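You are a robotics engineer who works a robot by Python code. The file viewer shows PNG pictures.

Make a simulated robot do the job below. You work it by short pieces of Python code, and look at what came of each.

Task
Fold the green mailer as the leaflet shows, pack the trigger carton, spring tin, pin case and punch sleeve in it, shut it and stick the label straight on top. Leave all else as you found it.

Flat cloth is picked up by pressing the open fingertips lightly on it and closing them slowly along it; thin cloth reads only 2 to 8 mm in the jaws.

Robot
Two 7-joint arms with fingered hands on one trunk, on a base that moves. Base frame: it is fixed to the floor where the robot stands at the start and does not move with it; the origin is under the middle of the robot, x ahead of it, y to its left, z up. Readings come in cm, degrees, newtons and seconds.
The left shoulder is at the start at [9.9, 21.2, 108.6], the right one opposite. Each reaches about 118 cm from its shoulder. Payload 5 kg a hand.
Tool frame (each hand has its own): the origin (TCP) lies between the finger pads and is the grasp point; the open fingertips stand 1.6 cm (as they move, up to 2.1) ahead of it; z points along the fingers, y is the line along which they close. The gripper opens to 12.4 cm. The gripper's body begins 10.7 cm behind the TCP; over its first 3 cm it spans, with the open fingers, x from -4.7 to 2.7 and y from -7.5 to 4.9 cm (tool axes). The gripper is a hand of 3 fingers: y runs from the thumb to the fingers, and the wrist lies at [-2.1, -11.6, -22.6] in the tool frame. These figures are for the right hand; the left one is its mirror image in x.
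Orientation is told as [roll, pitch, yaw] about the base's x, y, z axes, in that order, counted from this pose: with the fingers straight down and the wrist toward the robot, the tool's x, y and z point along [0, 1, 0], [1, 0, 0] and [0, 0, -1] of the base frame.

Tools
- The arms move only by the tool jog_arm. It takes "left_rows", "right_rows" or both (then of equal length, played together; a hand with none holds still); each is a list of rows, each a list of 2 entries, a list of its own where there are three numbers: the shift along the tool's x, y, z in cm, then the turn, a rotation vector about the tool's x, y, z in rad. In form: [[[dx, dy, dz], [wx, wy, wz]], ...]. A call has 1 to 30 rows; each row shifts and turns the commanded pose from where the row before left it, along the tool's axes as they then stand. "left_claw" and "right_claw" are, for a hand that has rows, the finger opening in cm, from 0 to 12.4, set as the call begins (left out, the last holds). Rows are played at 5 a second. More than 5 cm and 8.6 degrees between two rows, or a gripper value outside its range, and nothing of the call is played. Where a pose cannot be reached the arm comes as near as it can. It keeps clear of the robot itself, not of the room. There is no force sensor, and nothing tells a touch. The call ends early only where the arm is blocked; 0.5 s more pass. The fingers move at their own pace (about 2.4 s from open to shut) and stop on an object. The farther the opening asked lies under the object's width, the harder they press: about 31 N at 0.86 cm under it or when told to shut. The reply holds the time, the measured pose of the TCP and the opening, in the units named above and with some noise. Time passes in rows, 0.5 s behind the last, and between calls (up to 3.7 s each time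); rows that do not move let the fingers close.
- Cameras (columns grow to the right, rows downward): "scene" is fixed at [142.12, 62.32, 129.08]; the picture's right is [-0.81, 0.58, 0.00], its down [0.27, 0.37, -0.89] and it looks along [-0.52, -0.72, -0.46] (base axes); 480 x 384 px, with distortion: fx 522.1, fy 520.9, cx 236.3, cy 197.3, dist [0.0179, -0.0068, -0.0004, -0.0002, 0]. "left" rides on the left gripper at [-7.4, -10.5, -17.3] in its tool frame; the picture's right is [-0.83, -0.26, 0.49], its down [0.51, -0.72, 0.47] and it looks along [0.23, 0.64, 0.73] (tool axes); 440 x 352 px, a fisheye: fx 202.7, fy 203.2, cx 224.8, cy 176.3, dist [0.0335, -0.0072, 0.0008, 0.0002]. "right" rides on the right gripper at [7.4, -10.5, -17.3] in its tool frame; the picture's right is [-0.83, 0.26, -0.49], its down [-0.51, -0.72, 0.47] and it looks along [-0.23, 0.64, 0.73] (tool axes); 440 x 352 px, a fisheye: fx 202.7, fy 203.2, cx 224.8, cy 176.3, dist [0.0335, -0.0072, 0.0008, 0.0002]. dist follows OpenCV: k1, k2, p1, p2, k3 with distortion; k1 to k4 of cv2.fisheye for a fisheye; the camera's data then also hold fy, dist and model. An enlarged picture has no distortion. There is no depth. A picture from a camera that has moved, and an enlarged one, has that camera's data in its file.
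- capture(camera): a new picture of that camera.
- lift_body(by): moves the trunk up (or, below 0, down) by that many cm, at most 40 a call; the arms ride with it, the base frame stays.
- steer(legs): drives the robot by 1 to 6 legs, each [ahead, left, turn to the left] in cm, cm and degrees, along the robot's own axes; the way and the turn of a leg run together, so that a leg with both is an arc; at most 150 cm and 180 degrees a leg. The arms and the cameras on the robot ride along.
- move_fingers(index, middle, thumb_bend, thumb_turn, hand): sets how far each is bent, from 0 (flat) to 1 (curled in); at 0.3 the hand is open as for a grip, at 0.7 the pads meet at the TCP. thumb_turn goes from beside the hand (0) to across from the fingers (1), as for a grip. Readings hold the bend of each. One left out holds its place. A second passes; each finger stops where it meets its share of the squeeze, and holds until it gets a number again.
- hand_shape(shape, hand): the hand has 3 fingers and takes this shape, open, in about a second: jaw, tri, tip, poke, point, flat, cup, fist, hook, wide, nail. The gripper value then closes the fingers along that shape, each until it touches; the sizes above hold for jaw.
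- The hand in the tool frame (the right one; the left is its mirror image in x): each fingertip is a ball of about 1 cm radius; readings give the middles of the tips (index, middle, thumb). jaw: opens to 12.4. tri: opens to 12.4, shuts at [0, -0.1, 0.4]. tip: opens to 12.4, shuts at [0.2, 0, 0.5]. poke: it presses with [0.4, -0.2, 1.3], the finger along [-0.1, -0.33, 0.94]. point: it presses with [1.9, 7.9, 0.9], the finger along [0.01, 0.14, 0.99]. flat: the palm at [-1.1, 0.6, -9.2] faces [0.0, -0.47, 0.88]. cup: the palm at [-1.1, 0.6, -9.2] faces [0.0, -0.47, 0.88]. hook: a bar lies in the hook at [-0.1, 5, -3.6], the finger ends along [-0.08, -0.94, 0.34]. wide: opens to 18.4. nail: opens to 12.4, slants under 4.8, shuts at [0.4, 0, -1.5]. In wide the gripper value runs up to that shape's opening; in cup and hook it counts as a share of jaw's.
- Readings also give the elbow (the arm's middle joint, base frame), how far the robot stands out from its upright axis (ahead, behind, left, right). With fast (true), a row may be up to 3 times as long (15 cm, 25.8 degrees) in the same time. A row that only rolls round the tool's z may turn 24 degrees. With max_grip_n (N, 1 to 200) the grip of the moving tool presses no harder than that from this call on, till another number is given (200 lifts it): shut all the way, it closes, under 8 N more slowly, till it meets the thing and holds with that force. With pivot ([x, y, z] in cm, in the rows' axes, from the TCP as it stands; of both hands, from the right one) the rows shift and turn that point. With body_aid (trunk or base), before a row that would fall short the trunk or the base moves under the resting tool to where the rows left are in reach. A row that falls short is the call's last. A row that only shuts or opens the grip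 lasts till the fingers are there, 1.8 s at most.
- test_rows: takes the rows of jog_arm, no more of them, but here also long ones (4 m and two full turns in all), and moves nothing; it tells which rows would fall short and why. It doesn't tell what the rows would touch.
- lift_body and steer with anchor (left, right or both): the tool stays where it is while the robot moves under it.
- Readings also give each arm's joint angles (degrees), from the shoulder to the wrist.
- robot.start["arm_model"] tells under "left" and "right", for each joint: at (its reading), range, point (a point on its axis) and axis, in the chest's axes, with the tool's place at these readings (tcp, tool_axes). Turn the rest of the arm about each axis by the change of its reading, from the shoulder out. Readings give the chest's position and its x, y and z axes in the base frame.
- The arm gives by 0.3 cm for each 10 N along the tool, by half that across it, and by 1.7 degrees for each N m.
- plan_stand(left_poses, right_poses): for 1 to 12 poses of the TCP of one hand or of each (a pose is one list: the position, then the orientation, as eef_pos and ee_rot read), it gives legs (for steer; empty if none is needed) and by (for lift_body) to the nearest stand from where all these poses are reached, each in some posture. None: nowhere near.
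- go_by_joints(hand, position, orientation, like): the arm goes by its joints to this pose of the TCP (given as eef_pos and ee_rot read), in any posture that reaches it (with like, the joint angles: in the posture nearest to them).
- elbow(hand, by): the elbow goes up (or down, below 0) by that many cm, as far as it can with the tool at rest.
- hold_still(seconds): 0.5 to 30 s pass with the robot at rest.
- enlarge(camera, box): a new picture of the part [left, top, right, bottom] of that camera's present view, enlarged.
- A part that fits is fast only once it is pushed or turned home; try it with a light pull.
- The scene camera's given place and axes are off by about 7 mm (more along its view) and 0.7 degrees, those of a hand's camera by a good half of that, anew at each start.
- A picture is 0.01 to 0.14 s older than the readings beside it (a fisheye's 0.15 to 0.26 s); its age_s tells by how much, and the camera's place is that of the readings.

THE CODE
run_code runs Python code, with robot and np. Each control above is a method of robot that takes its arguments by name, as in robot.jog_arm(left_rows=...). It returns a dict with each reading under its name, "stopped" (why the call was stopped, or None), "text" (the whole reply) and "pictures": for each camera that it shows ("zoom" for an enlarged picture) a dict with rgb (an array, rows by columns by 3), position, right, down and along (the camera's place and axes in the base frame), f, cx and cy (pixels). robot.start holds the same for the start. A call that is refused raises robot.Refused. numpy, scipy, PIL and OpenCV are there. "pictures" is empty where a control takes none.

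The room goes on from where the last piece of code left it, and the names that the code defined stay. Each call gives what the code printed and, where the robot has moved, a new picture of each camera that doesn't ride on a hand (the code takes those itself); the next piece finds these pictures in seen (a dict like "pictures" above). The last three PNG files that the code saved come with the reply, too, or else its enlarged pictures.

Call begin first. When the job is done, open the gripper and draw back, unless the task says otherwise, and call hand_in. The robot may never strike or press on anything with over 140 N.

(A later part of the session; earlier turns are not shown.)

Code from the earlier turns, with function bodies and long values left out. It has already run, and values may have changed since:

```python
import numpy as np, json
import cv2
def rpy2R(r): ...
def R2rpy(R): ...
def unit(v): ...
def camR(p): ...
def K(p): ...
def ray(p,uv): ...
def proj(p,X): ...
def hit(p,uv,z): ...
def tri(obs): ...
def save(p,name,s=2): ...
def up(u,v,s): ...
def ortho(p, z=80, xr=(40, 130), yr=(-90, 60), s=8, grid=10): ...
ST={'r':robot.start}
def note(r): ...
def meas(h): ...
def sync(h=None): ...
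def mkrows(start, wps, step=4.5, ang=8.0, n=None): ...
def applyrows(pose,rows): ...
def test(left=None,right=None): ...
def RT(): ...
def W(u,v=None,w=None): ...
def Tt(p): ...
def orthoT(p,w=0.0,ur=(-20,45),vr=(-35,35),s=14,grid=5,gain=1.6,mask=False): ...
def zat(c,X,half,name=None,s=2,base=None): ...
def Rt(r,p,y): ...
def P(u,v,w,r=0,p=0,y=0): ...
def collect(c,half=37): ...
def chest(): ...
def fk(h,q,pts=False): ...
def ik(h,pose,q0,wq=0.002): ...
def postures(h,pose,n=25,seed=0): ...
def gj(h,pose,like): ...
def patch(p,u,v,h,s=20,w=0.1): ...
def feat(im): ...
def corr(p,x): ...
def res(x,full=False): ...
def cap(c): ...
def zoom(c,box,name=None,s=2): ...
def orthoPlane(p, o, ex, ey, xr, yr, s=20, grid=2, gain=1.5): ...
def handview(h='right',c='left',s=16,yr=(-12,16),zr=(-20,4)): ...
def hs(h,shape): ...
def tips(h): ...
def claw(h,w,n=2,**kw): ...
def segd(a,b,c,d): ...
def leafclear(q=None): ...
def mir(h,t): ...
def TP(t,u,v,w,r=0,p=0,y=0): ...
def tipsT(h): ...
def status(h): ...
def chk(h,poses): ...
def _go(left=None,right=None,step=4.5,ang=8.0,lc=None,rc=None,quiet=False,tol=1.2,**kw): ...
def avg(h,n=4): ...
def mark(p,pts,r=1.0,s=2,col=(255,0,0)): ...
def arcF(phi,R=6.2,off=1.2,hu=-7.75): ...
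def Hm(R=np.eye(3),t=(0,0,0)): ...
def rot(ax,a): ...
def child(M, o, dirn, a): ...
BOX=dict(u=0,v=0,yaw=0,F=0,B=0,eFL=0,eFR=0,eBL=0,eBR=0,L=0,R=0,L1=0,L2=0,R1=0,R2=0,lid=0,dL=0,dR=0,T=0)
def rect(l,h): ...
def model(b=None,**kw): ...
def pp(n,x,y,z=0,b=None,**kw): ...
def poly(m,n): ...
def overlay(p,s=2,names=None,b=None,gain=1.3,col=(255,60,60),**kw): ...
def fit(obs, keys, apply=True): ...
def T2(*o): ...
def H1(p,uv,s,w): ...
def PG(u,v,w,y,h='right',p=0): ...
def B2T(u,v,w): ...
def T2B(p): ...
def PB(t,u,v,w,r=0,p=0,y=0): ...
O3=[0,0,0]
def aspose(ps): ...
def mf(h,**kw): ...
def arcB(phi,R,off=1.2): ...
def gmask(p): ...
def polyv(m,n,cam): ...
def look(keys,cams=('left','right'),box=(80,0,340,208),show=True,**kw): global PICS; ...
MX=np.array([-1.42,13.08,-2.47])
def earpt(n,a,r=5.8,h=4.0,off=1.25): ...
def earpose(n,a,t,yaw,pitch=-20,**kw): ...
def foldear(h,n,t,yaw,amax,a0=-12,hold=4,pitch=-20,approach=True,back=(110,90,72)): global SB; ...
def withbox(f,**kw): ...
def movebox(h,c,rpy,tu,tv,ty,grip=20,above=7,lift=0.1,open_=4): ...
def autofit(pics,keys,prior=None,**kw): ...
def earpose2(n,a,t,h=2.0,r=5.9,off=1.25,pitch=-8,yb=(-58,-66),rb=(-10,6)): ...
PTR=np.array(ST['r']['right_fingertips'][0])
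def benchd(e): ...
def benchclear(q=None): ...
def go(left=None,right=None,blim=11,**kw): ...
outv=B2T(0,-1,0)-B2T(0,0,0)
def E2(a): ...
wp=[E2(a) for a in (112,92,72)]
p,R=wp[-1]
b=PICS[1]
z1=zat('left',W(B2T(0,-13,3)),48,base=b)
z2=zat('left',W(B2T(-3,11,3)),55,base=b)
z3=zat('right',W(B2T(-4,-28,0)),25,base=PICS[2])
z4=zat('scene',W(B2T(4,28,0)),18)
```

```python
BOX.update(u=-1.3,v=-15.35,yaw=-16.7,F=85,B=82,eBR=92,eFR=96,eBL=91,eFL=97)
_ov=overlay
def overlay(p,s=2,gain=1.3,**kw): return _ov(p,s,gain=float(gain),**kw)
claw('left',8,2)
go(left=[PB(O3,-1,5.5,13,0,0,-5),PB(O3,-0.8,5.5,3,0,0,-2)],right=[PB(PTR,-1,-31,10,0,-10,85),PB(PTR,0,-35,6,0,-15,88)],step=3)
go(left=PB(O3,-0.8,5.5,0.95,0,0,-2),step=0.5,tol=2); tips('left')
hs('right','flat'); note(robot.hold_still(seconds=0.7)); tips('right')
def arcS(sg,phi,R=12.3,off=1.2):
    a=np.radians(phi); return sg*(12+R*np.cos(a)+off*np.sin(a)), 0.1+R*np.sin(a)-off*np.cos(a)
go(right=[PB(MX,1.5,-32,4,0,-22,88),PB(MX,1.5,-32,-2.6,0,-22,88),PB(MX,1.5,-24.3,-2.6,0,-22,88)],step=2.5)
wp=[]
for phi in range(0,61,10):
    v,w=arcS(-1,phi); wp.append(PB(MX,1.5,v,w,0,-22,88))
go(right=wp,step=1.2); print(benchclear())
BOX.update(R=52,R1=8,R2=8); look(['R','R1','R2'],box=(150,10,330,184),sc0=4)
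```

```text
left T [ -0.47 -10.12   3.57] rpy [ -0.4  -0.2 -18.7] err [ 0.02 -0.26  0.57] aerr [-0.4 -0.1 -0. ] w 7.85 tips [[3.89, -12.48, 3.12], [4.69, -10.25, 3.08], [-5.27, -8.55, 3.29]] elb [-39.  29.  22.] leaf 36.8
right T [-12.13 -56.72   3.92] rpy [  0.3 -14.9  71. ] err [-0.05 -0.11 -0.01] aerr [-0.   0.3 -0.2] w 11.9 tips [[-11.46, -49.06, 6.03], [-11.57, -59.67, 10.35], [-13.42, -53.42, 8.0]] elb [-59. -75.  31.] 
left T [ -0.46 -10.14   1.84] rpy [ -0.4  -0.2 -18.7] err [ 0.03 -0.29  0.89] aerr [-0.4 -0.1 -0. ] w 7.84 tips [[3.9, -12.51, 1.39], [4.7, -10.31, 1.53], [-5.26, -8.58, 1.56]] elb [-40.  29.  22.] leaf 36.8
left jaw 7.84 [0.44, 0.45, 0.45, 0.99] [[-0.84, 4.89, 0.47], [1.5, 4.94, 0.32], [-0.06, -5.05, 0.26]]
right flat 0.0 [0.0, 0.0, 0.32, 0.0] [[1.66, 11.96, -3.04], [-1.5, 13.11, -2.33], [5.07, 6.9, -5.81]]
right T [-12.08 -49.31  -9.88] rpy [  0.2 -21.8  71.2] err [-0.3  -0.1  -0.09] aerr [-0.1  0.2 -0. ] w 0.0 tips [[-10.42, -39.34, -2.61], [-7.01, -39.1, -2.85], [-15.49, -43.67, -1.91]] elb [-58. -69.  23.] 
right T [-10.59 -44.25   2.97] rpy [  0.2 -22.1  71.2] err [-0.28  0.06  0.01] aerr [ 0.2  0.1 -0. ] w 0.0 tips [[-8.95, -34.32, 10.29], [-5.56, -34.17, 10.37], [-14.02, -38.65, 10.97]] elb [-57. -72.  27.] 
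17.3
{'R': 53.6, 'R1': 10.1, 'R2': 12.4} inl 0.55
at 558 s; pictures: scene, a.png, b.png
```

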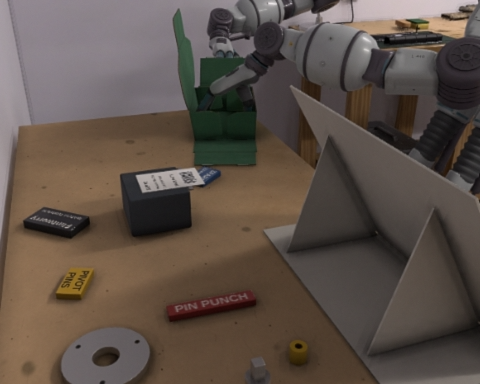

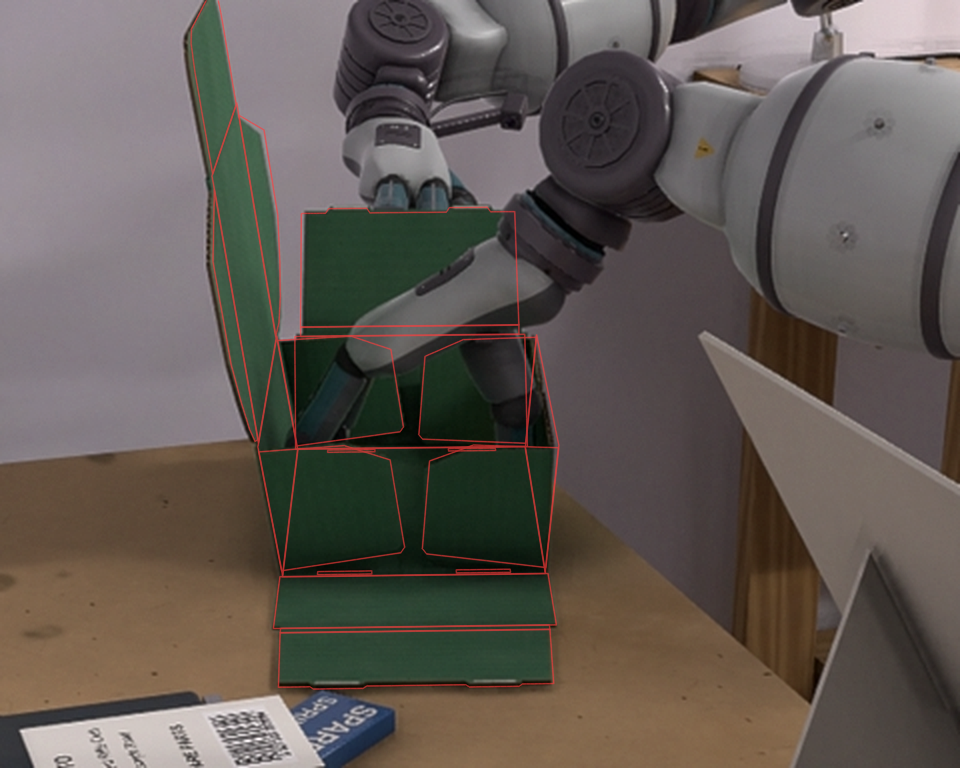

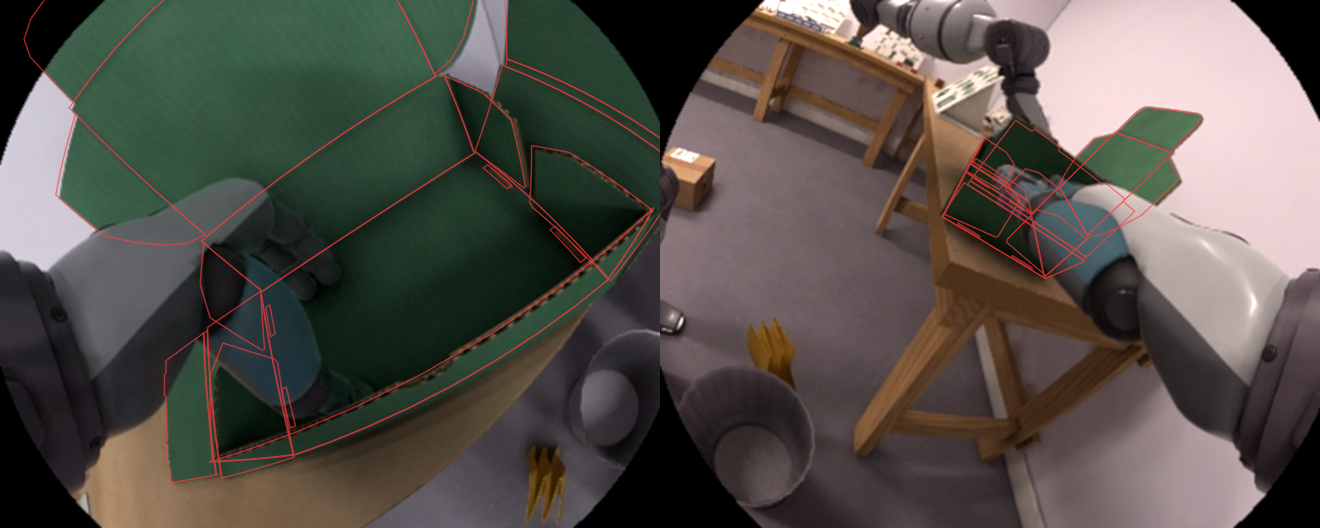

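```python
wp=[]
for phi in (70,80,90,96):
    v,w=arcS(-1,phi,12.8); wp.append(PB(MX,1.5,v,w,0,-22,88))
go(right=wp,step=1.2)
BOX.update(R=88,R1=12,R2=12); a1=overlay(cap('left'),1.5)
def arcT(sg,th,r=5.0,off=1.3):
    # th: inner panel's angle above level, pointing inward
    a=np.radians(th); h=np.radians(np.interp(th,[-90,90],[0,90]))
    hv=12-0.64*np.cos(h); hw=8.2+0.64*np.sin(h)
    return sg*(hv-r*np.cos(a)+off*np.sin(a)), hw+r*np.sin(a)+off*np.cos(a)
wp=[]
for th in (60,45,30,15,5):
    v,w=arcT(-1,th); wp.append(PB(MX,1.5,v,w,0,np.interp(th,[5,60],[-10,-22]),88))
go(right=wp,step=1.2)
BOX.update(R=90,R1=45,R2=40); look(None,box=(150,10,330,184))
save(np.hstack([a1,overlay(PICS[1],1.5)]),'c',1)
```

```text
right T [ -8.45 -37.28   5.69] rpy [  0.1 -22.2  71.1] err [-0.24  0.02 -0.08] aerr [ 0.2  0.  -0.2] w 0.0 tips [[-6.8, -27.35, 13.03], [-3.42, -27.12, 13.03], [-11.88, -31.67, 13.68]] elb [-54. -71.  26.] 
right T [ -7.4  -33.49   5.77] rpy [ -0.  -10.4  71.2] err [-0.27  0.05  0.07] aerr [ 0.4 -0.1 -0.1] w 0.0 tips [[-5.35, -22.34, 10.92], [-1.98, -22.12, 10.66], [-10.35, -26.42, 12.73]] elb [-49. -69.  28.]
at 562 s; pictures: scene, a.png, b.png, c.png
```

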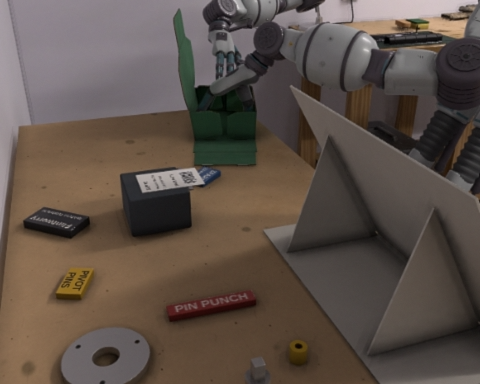

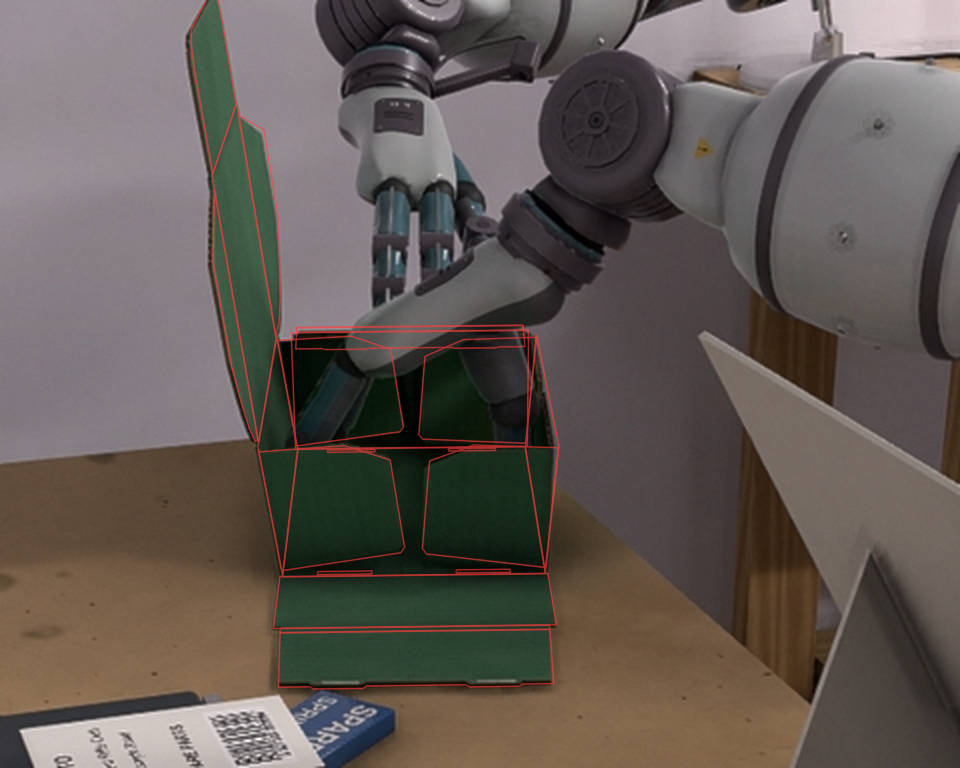

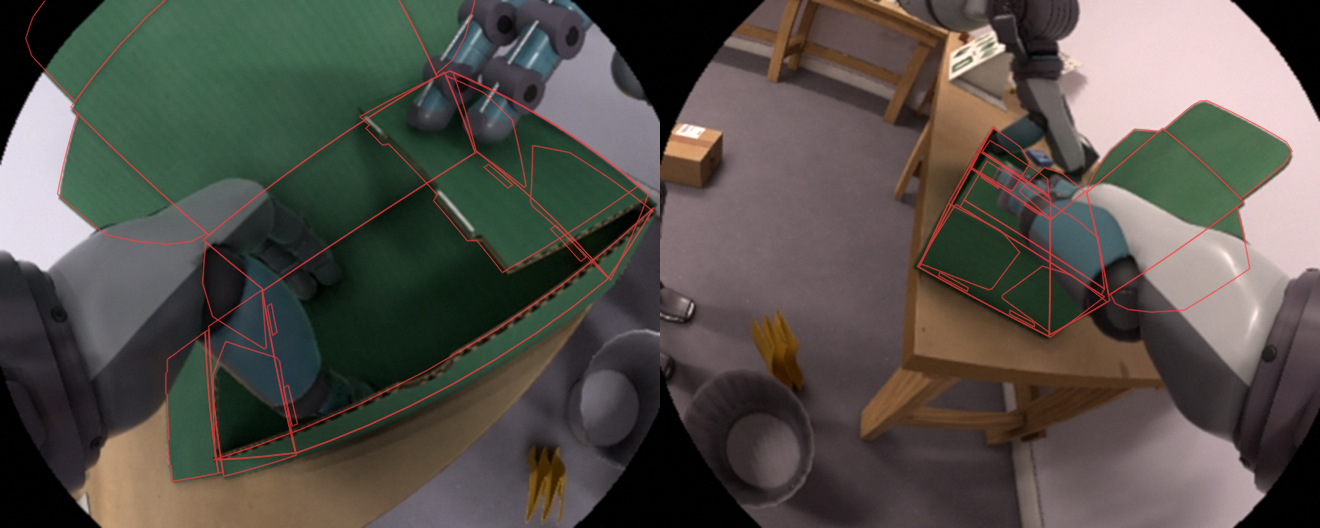

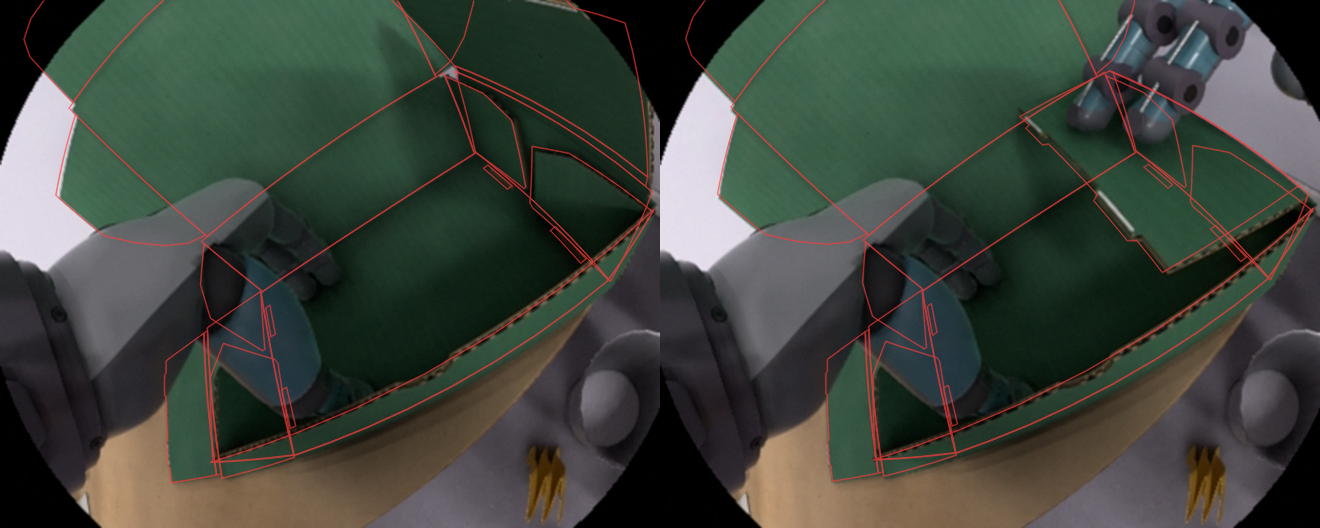

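```python
wp=[]
for th in (25,50,75):
    v,w=arcT(-1,th); wp.append(PB(MX,1.5,v,w,0,np.interp(th,[5,60],[-10,-22]),88))
wp+=[PB(MX,1.5,-16,13,0,-22,88),PB(MX,1.5,-21,11.5,0,-22,88),PB(MX,1.5,-24,11.5,0,-22,88)]
go(right=wp,step=1.8)
hs('right','jaw'); claw('right',5.8,3); tips('right')
BOX.update(R=58,R1=15,R2=15); look(['R','R1','R2'],box=(150,10,330,184),sc0=4)
```

```text
right T [-11.96 -49.03   4.15] rpy [  0.2 -22.   71.4] err [-0.26 -0.11 -0.16] aerr [0.1 0.2 0.2] w 0.0 tips [[-10.35, -39.08, 11.45], [-6.92, -38.84, 11.32], [-15.4, -43.43, 12.14]] elb [-59. -74.  29.] 
right jaw 5.76 [0.52, 0.51, 0.51, 1.0] [[0.82, 3.84, 0.52], [-1.49, 3.88, 0.51], [0.03, -4.07, 0.23]]
{'R': 55.6, 'R1': 43.4, 'R2': -2.4} inl 0.52
diverged ['R1']
{'R': 57.0, 'R2': 27.0} inl 0.52
at 568 s; pictures: scene, a.png, b.png
```

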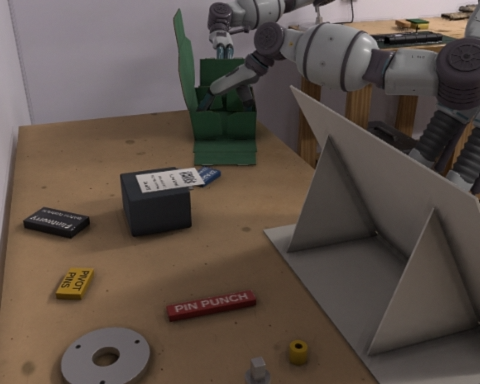

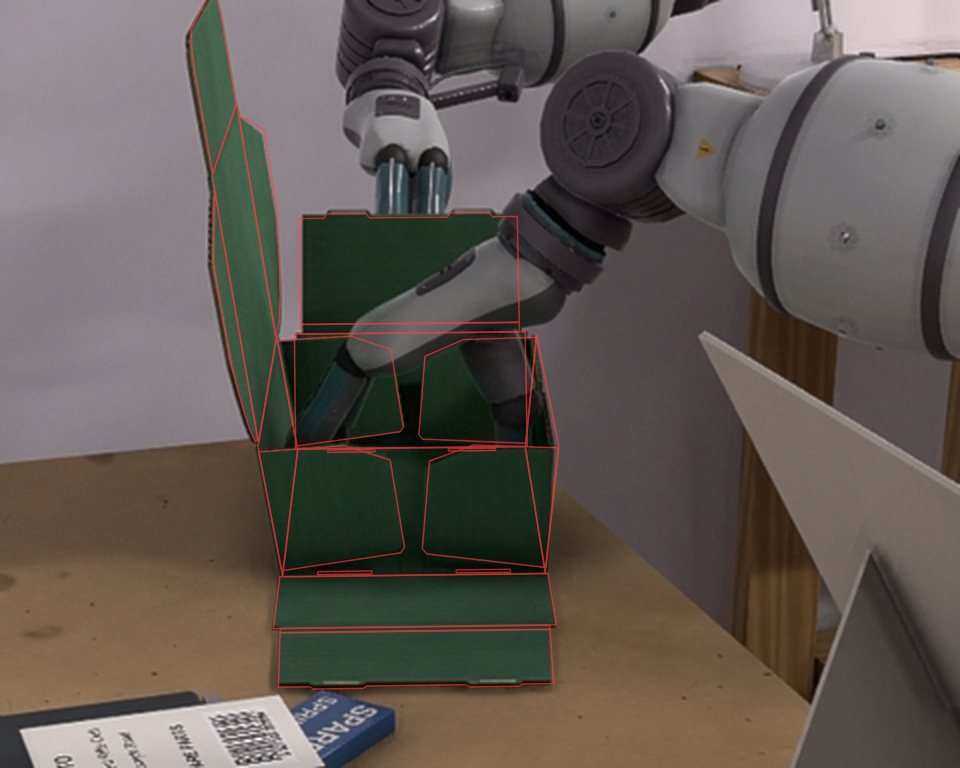

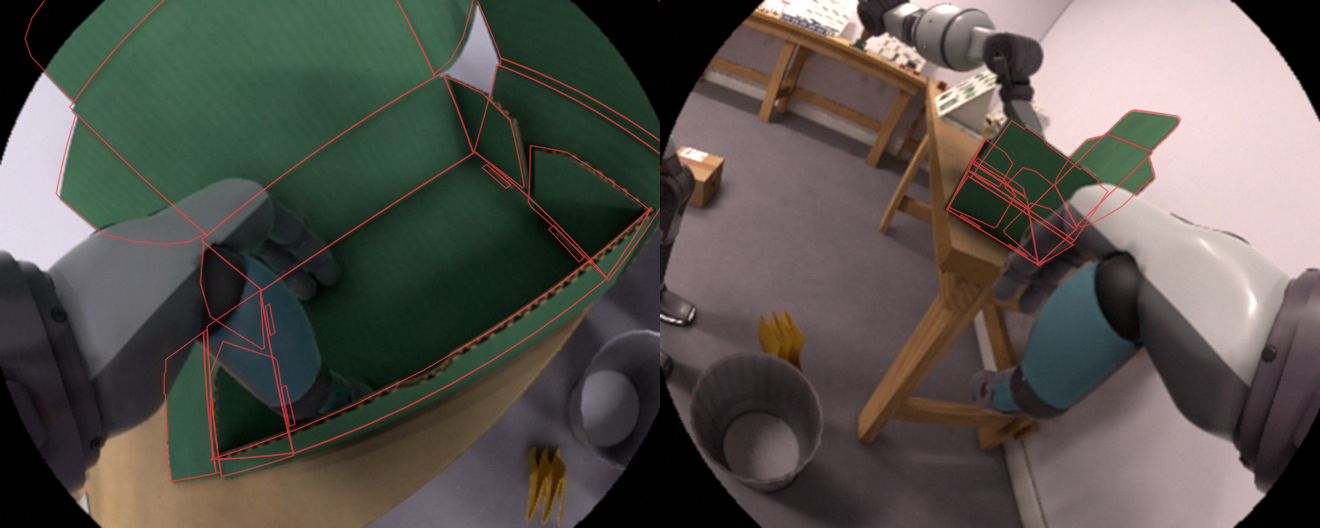

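```python
def jawpose(h,v,w,p,op,u=0.0,yaw=90):
    # v,w: middle of the two fingertips (box frame); p: lean of the tool toward the box
    sg=1 if h=='left' else -1
    return PB(mir(h,[-0.2,op/2+1.02,0.5]),u,v,w,0,-p,-sg*yaw)
def rollstage1(h,start=True):
    sg=1 if h=='left' else -1; wp=[]
    if start:
        wp=[jawpose(h,sg*24,12.5,35,5.8),jawpose(h,sg*19,12.6,42,5.8)]
        go(**{h:wp},step=2.5,quiet=True)
    wp=[jawpose(h,sg*v,w,42,5.8) for v,w in ((17,12.7),(14,13.3),(11.2,13.4))]
    for th,p in ((45,42),(30,42),(15,37),(0,30),(-15,26),(-28,26)):
        v,w=arcT(sg,th); wp.append(jawpose(h,v,w,p,5.8))
    go(**{h:wp},step=1.0,ang=4)
rollstage1('right'); tips('right'); print([T2B(t) for t in tipsT('right')])
BOX.update(R=90,R1=60,R2=58); look(None,box=(150,10,330,184))
```

```text
right T [ -4.67 -25.01   6.02] rpy [  0.  -26.   73.2] err [-0.26  0.03 -0.04] aerr [-0.   0.  -0.1] w 5.92 tips [[-4.39, -21.18, 7.28], [-2.11, -21.82, 7.37], [-5.73, -28.4, 4.03]] elb [-48. -65.  24.] 
right jaw 5.92 [0.51, 0.5, 0.5, 1.0] [[0.84, 3.92, 0.51], [-1.53, 4.0, 0.45], [0.03, -4.07, 0.23]]
[array([-1.29, -6.47,  7.28]), array([ 1.08, -6.43,  7.37]), array([ -0.49, -13.77,   4.03])]
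at 575 s; pictures: scene, a.png, b.png
```

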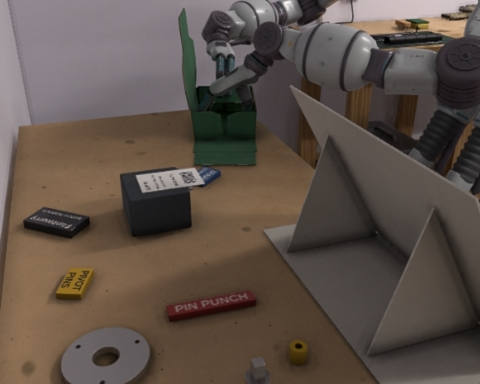

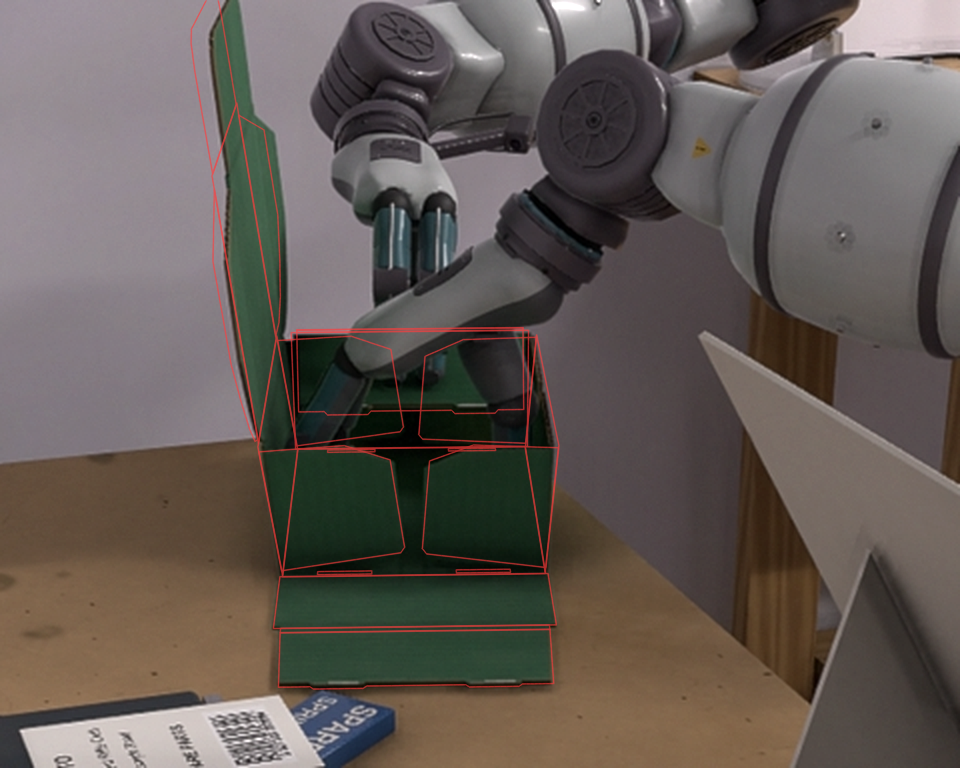

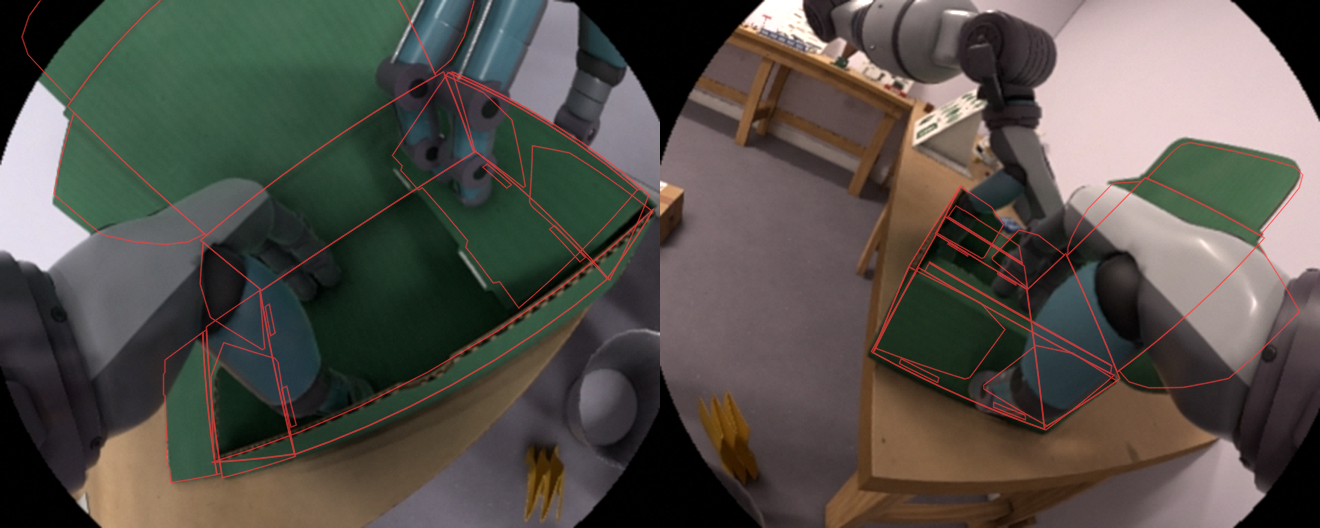

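```python
def rollstep(h,th,p,tv=13.3,grip=20,r=5.0):
    sg=1 if h=='left' else -1
    v,w=arcT(sg,th,r=r); d=(tv-abs(v))/np.cos(np.radians(p)); op=max(0,d-2.1)
    go(**{h:[jawpose(h,v,w,p,op)]*2,('lc' if h=='left' else 'rc'):float(op)},step=1.0,ang=4,quiet=True,max_grip_n=grip)
    print(th,'op %.2f'%op,ST['r'][h+'_gripper_width'],[T2B(t).round(2).tolist() for t in tipsT(h)])
for th,p in ((-38,19),(-47,13),(-55,8),(-63,4),(-70,2)): rollstep('right',th,p)
BOX.update(R=90,R1=82,R2=76,B=85); look(None,box=(150,10,330,184))
z1=zat('left',W(B2T(0,-10,3)),50,base=PICS[1]); save(overlay(z1,2,gain=2.2),'c',1)
```

```text
-38 op 4.90 5.06 [[-1.36, -6.75, 6.25], [0.95, -6.65, 6.28], [-0.52, -13.4, 4.0]]
-47 op 4.32 4.19 [[-1.16, -7.3, 5.55], [1.16, -7.15, 5.59], [-0.27, -13.4, 4.27]]
-55 op 3.80 3.9 [[-1.15, -7.72, 4.87], [1.08, -7.67, 4.99], [-0.4, -13.44, 4.28]]
-63 op 3.26 3.16 [[-1.2, -8.77, 4.48], [1.19, -8.58, 4.55], [-0.37, -13.14, 4.33]]
-70 op 2.76 2.68 [[-1.06, -9.3, 4.12], [1.18, -9.22, 4.08], [-0.43, -13.21, 4.25]]
at 582 s; pictures: scene, a.png, b.png, c.png
```

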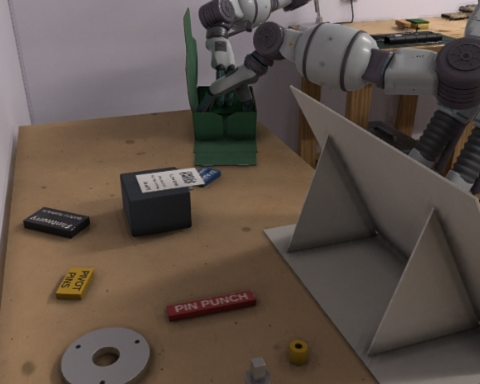

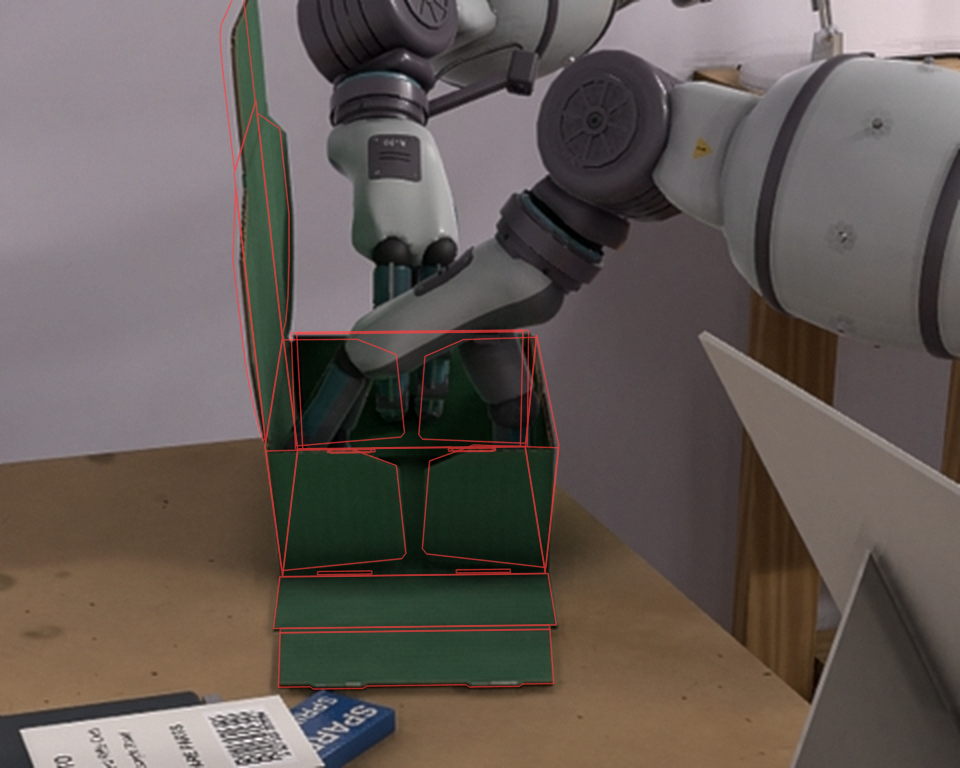

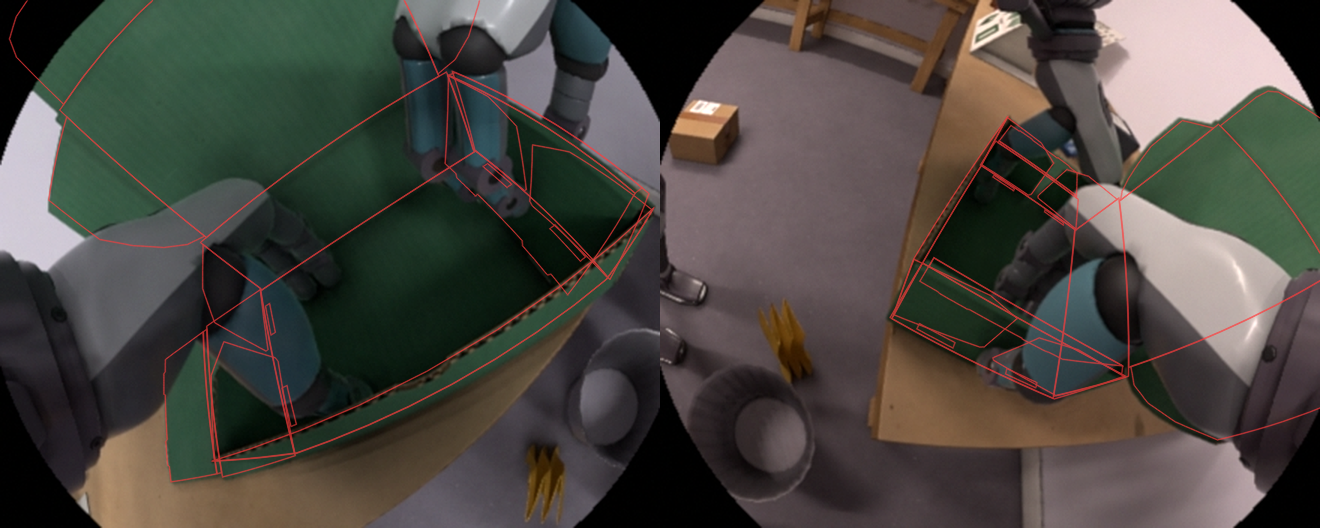

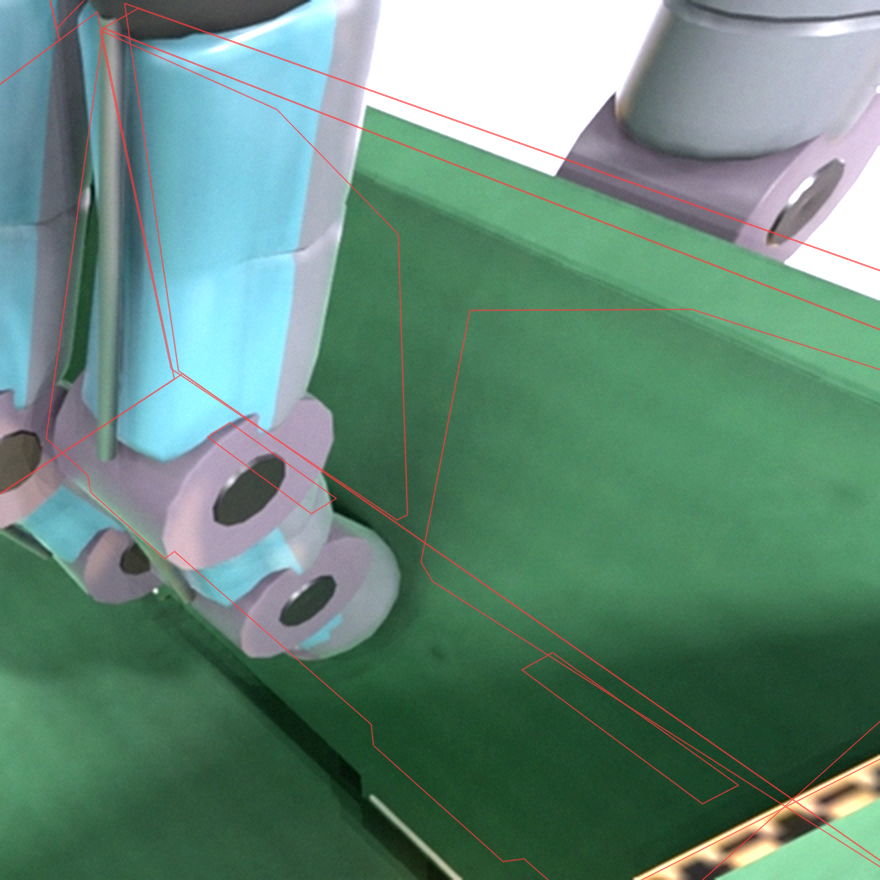

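```python
for th,p in ((-78,0),(-85,0)): rollstep('right',th,p,tv=13.2,r=5.2)
go(right=[PB(O3,0.2,-11.6,3.6,0,0,90)]*5,rc=0,max_grip_n=25); tips('right'); print([T2B(t).round(2).tolist() for t in tipsT('right')])
BOX.update(R=90,R1=90,R2=90,B=86.5); look(None,box=(150,10,330,184))
z1=zat('left',W(B2T(-2,-10,1)),45,base=PICS[1]); save(overlay(z1,2,gain=2.2,names=['base','slot1','slot3','R2']),'c',1)
```

```text
-78 op 2.09 2.52 [[-1.19, -9.25, 3.78], [1.24, -9.25, 3.73], [-0.35, -13.06, 3.93]]
-85 op 1.49 2.46 [[-1.21, -9.28, 3.76], [1.22, -9.27, 3.71], [-0.45, -13.07, 3.91]]
right T [ -4.75 -26.22   4.06] rpy [ 0.2 -0.3 73.5] err [-0.31  0.3   0.46] aerr [0.3 0.1 0.2] w 2.46 tips [[-5.05, -24.04, 3.68], [-2.72, -24.7, 3.78], [-5.39, -27.87, 3.87]] elb [-42. -64.  30.] 
right jaw 2.46 [0.64, 0.64, 0.63, 1.0] [[0.9, 2.0, 0.39], [-1.52, 2.03, 0.29], [0.14, -1.77, 0.18]]
[[-1.09, -9.4, 3.68], [1.33, -9.36, 3.78], [-0.32, -13.17, 3.87]]
at 584 s; pictures: scene, a.png, b.png, c.png
```

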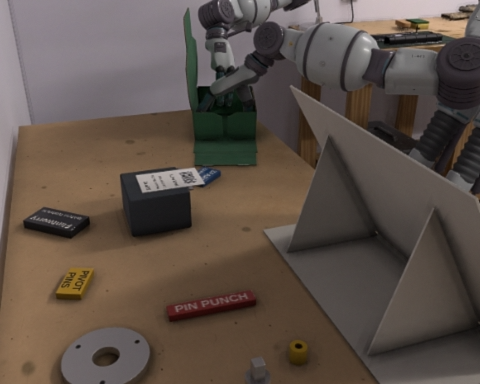

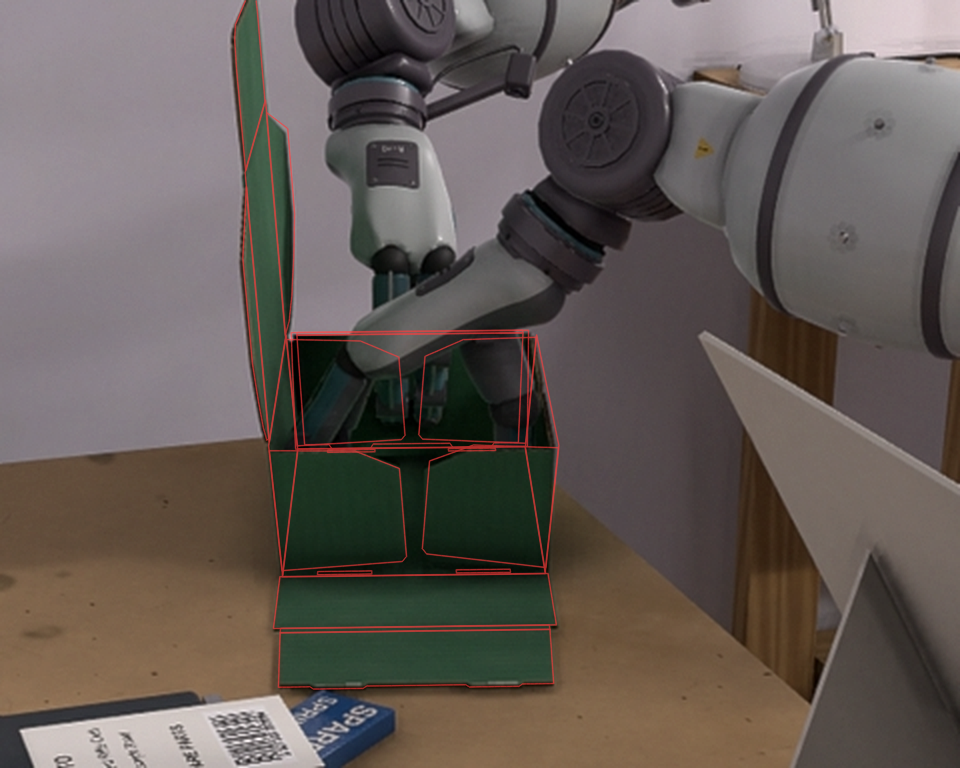

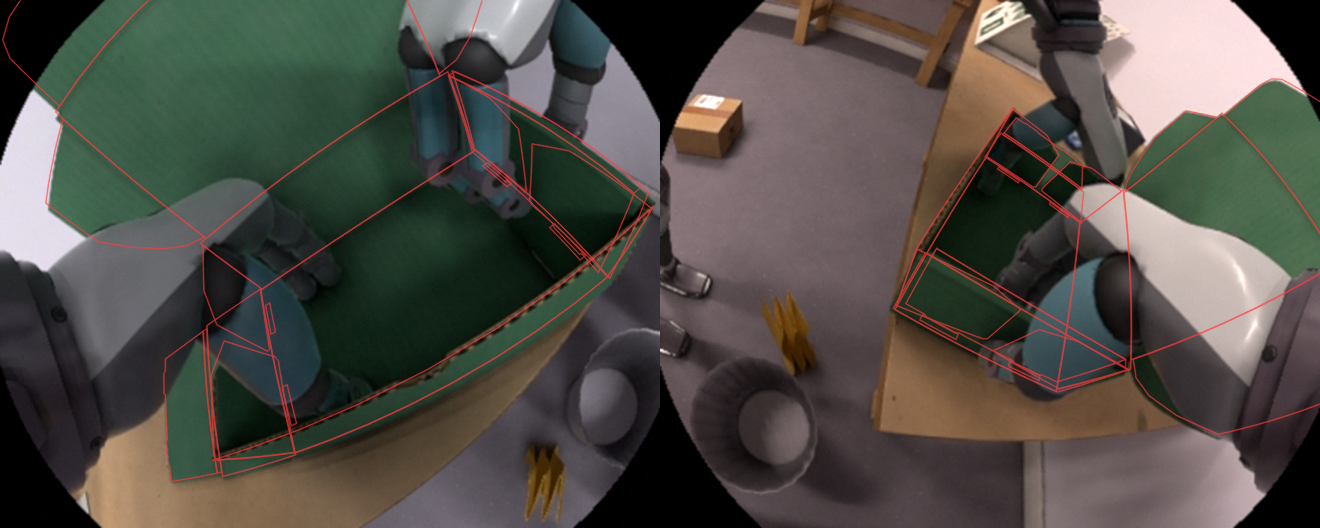

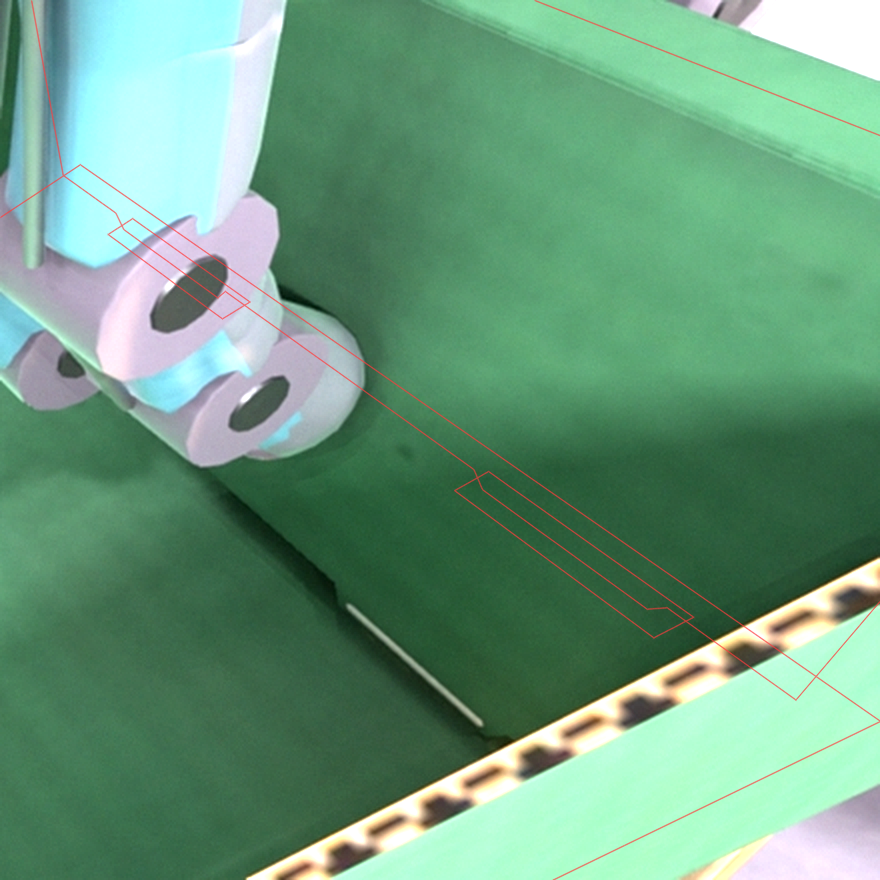

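```python
go(right=[PB(O3,0.2,-11.6,4.0,0,0,90),PB(O3,0.2,-11.6,4.4,0,0,90),PB(O3,0.2,-11.6,4.4,0,0,90),PB(O3,0.2,-11.6,4.4,0,0,90)],rc=0,max_grip_n=200); tips('right'); print([T2B(t).round(2).tolist() for t in tipsT('right')])
z1=zat('left',W(B2T(-2,-10,1)),45); save(overlay(z1,2,gain=2.2,names=['base','slot1','slot3','R2']),'c',1)
```

```text
right T [ -4.71 -26.72   4.35] rpy [ 0.2  0.  73.4] err [-0.27 -0.2  -0.05] aerr [0.1 0.2 0.1] w 1.65 tips [[-5.15, -25.35, 4.06], [-2.95, -25.94, 4.14], [-4.99, -27.7, 4.27]] elb [-42. -64.  30.] 
right jaw 1.65 [0.7, 0.7, 0.66, 1.0] [[0.81, 1.18, 0.29], [-1.46, 1.25, 0.2], [-0.01, -1.02, 0.08]]
[[-0.81, -10.69, 4.06], [1.46, -10.61, 4.14], [0.01, -12.89, 4.27]]
at 586 s; pictures: scene, c.png
```

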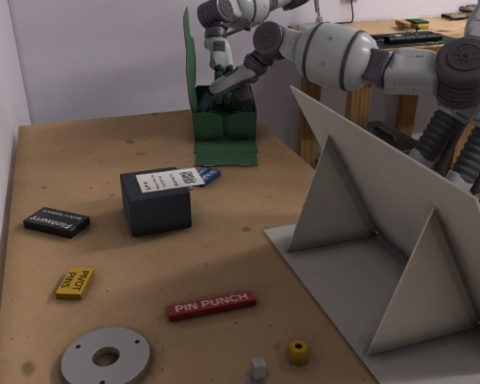

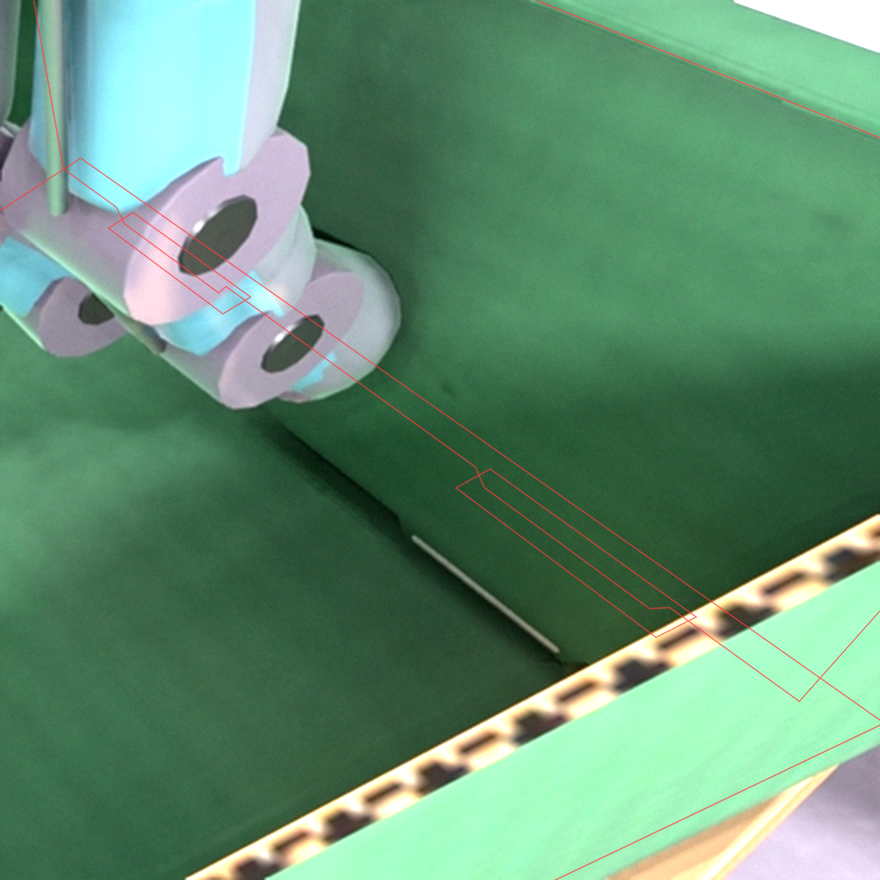

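```python
for uv in [(414,538),(558,652)]: print(T2B(H1(z1,uv,2,0.3)))
for uv in [(536,0),(880,138)]: print('inner top',T2B(H1(z1,uv,2,8.3)))
for uv in [(735,0),(880,52)]: print('outer top',T2B(H1(z1,uv,2,8.3)))
b=cap('right'); z2=zat('right',W(B2T(-5,-11.5,5)),50,base=b); save(overlay(z2,2,gain=1.8),'a',1)
z3=zat('scene',W(B2T(0,-10,4)),25); save(overlay(z3,2,gain=2.5,names=['R','R1','F']),'b',1)
```

```text
[ -2.94 -10.22   0.3 ]
[ -5.34 -10.24   0.3 ]
inner top [ -2.17 -11.28   8.3 ]
inner top [ -5.45 -11.28   8.3 ]
outer top [ -3.47 -11.99   8.3 ]
outer top [ -4.74 -11.99   8.3 ]
at 586 s; pictures: a.png, b.png
```

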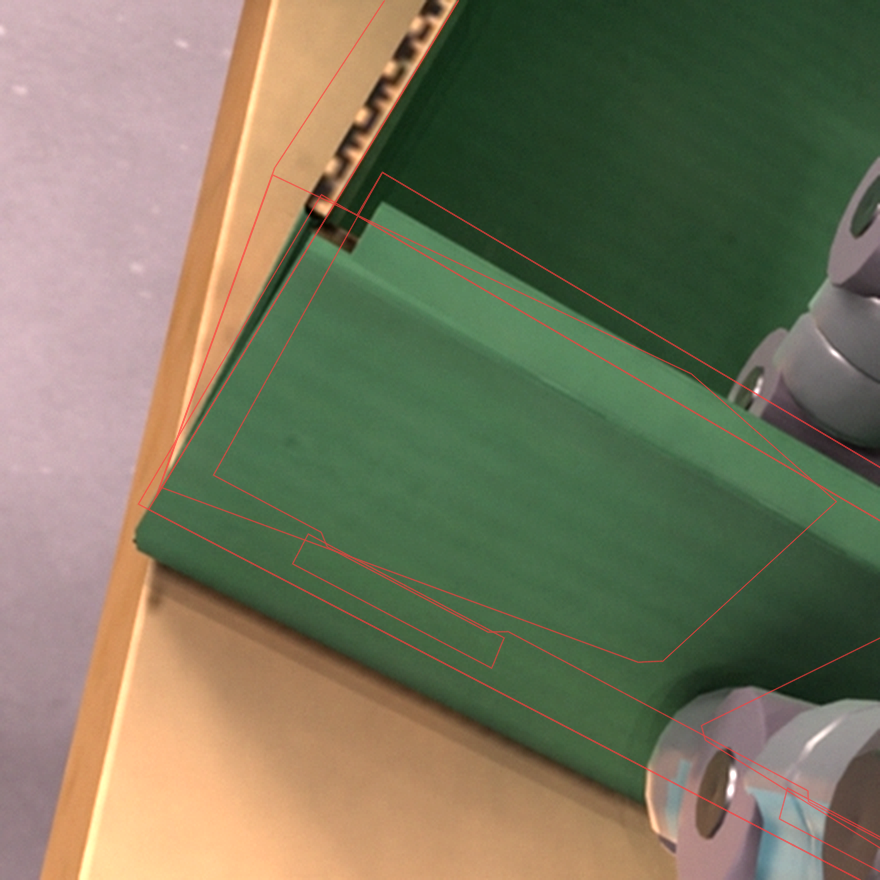

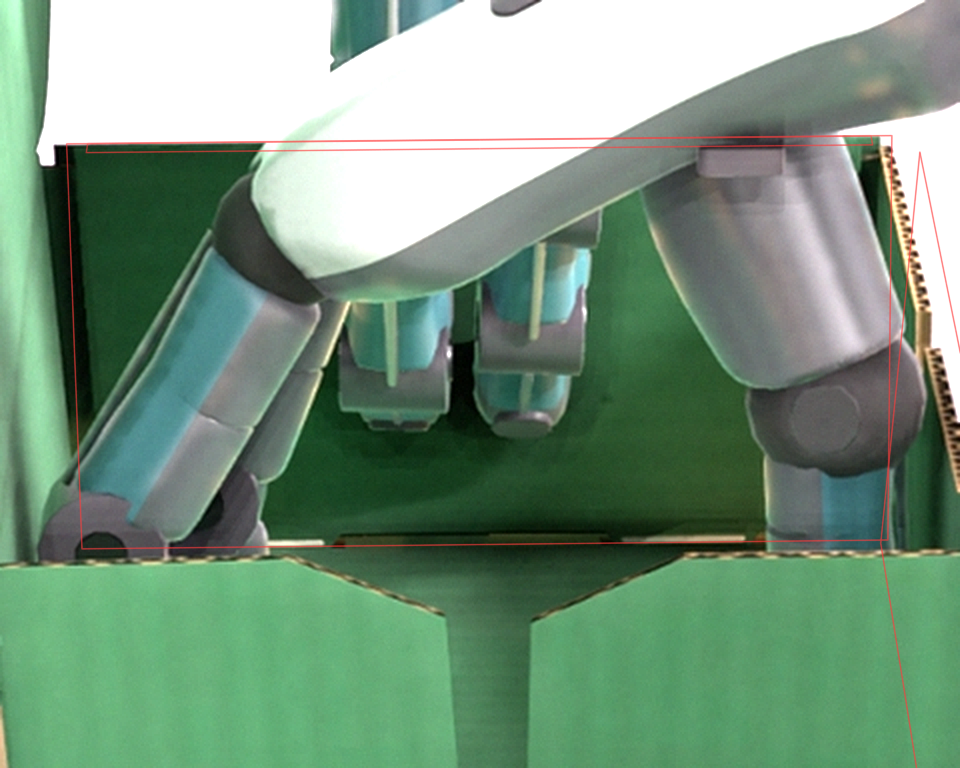

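```python
go(right=[PB(O3,0.2,-11.1,4.4,0,0,90)]*2,rc=2.7); print([T2B(t).round(2).tolist() for t in tipsT('right')])
go(right=PB(O3,0.2,-10.9,1.9,0,0,90),step=0.8); print([T2B(t).round(2).tolist() for t in tipsT('right')])
go(right=[PB(O3,0.2,-11.2,2.1,0,0,90),PB(O3,0.2,-11.5,2.3,0,0,90),PB(O3,0.2,-11.6,2.5,0,0,90)]+[PB(O3,0.2,-11.6,2.6,0,0,90)]*3,rc=0); tips('right'); print([T2B(t).round(2).tolist() for t in tipsT('right')])
z1=zat('left',W(B2T(-2,-10,1)),45); save(overlay(z1,2,gain=2.2,names=['base','slot1','slot3','R2']),'c',1)
```

```text
right T [ -4.51 -26.13   4.49] rpy [ 0.   0.  73.5] err [-0.21 -0.09  0.09] aerr [-0.  -0.   0.2] w 2.5 tips [[-4.85, -24.38, 4.28], [-2.63, -24.89, 4.25], [-4.99, -27.87, 4.34]] elb [-42. -63.  30.] 
[[-0.81, -9.67, 4.28], [1.47, -9.52, 4.25], [0.06, -13.05, 4.34]]
right T [ -4.5  -26.06   2.15] rpy [ 0.2  0.2 73.3] err [-0.26 -0.22  0.25] aerr [-0.1  0.2 -0. ] w 2.64 tips [[-4.75, -24.35, 1.83], [-2.52, -24.74, 1.92], [-5.07, -27.9, 1.98]] elb [-41. -63.  29.] 
[[-0.72, -9.61, 1.83], [1.53, -9.34, 1.92], [-0.0, -13.1, 1.98]]
right T [ -4.7  -26.54   2.57] rpy [ 0.3 -0.1 73.4] err [-0.26 -0.02 -0.03] aerr [0.2 0.3 0.1] w 0.85 tips [[-4.8, -25.57, 2.21], [-3.04, -26.03, 2.19], [-4.98, -27.86, 2.38]] elb [-42. -63.  29.] 
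right jaw 0.85 [0.7, 0.7, 0.65, 1.0] [[0.37, 0.9, 0.36], [-1.45, 0.96, 0.37], [-0.11, -1.35, 0.19]]
[[-0.42, -10.79, 2.21], [1.4, -10.73, 2.19], [0.07, -13.04, 2.38]]
at 590 s; pictures: scene, c.png
```

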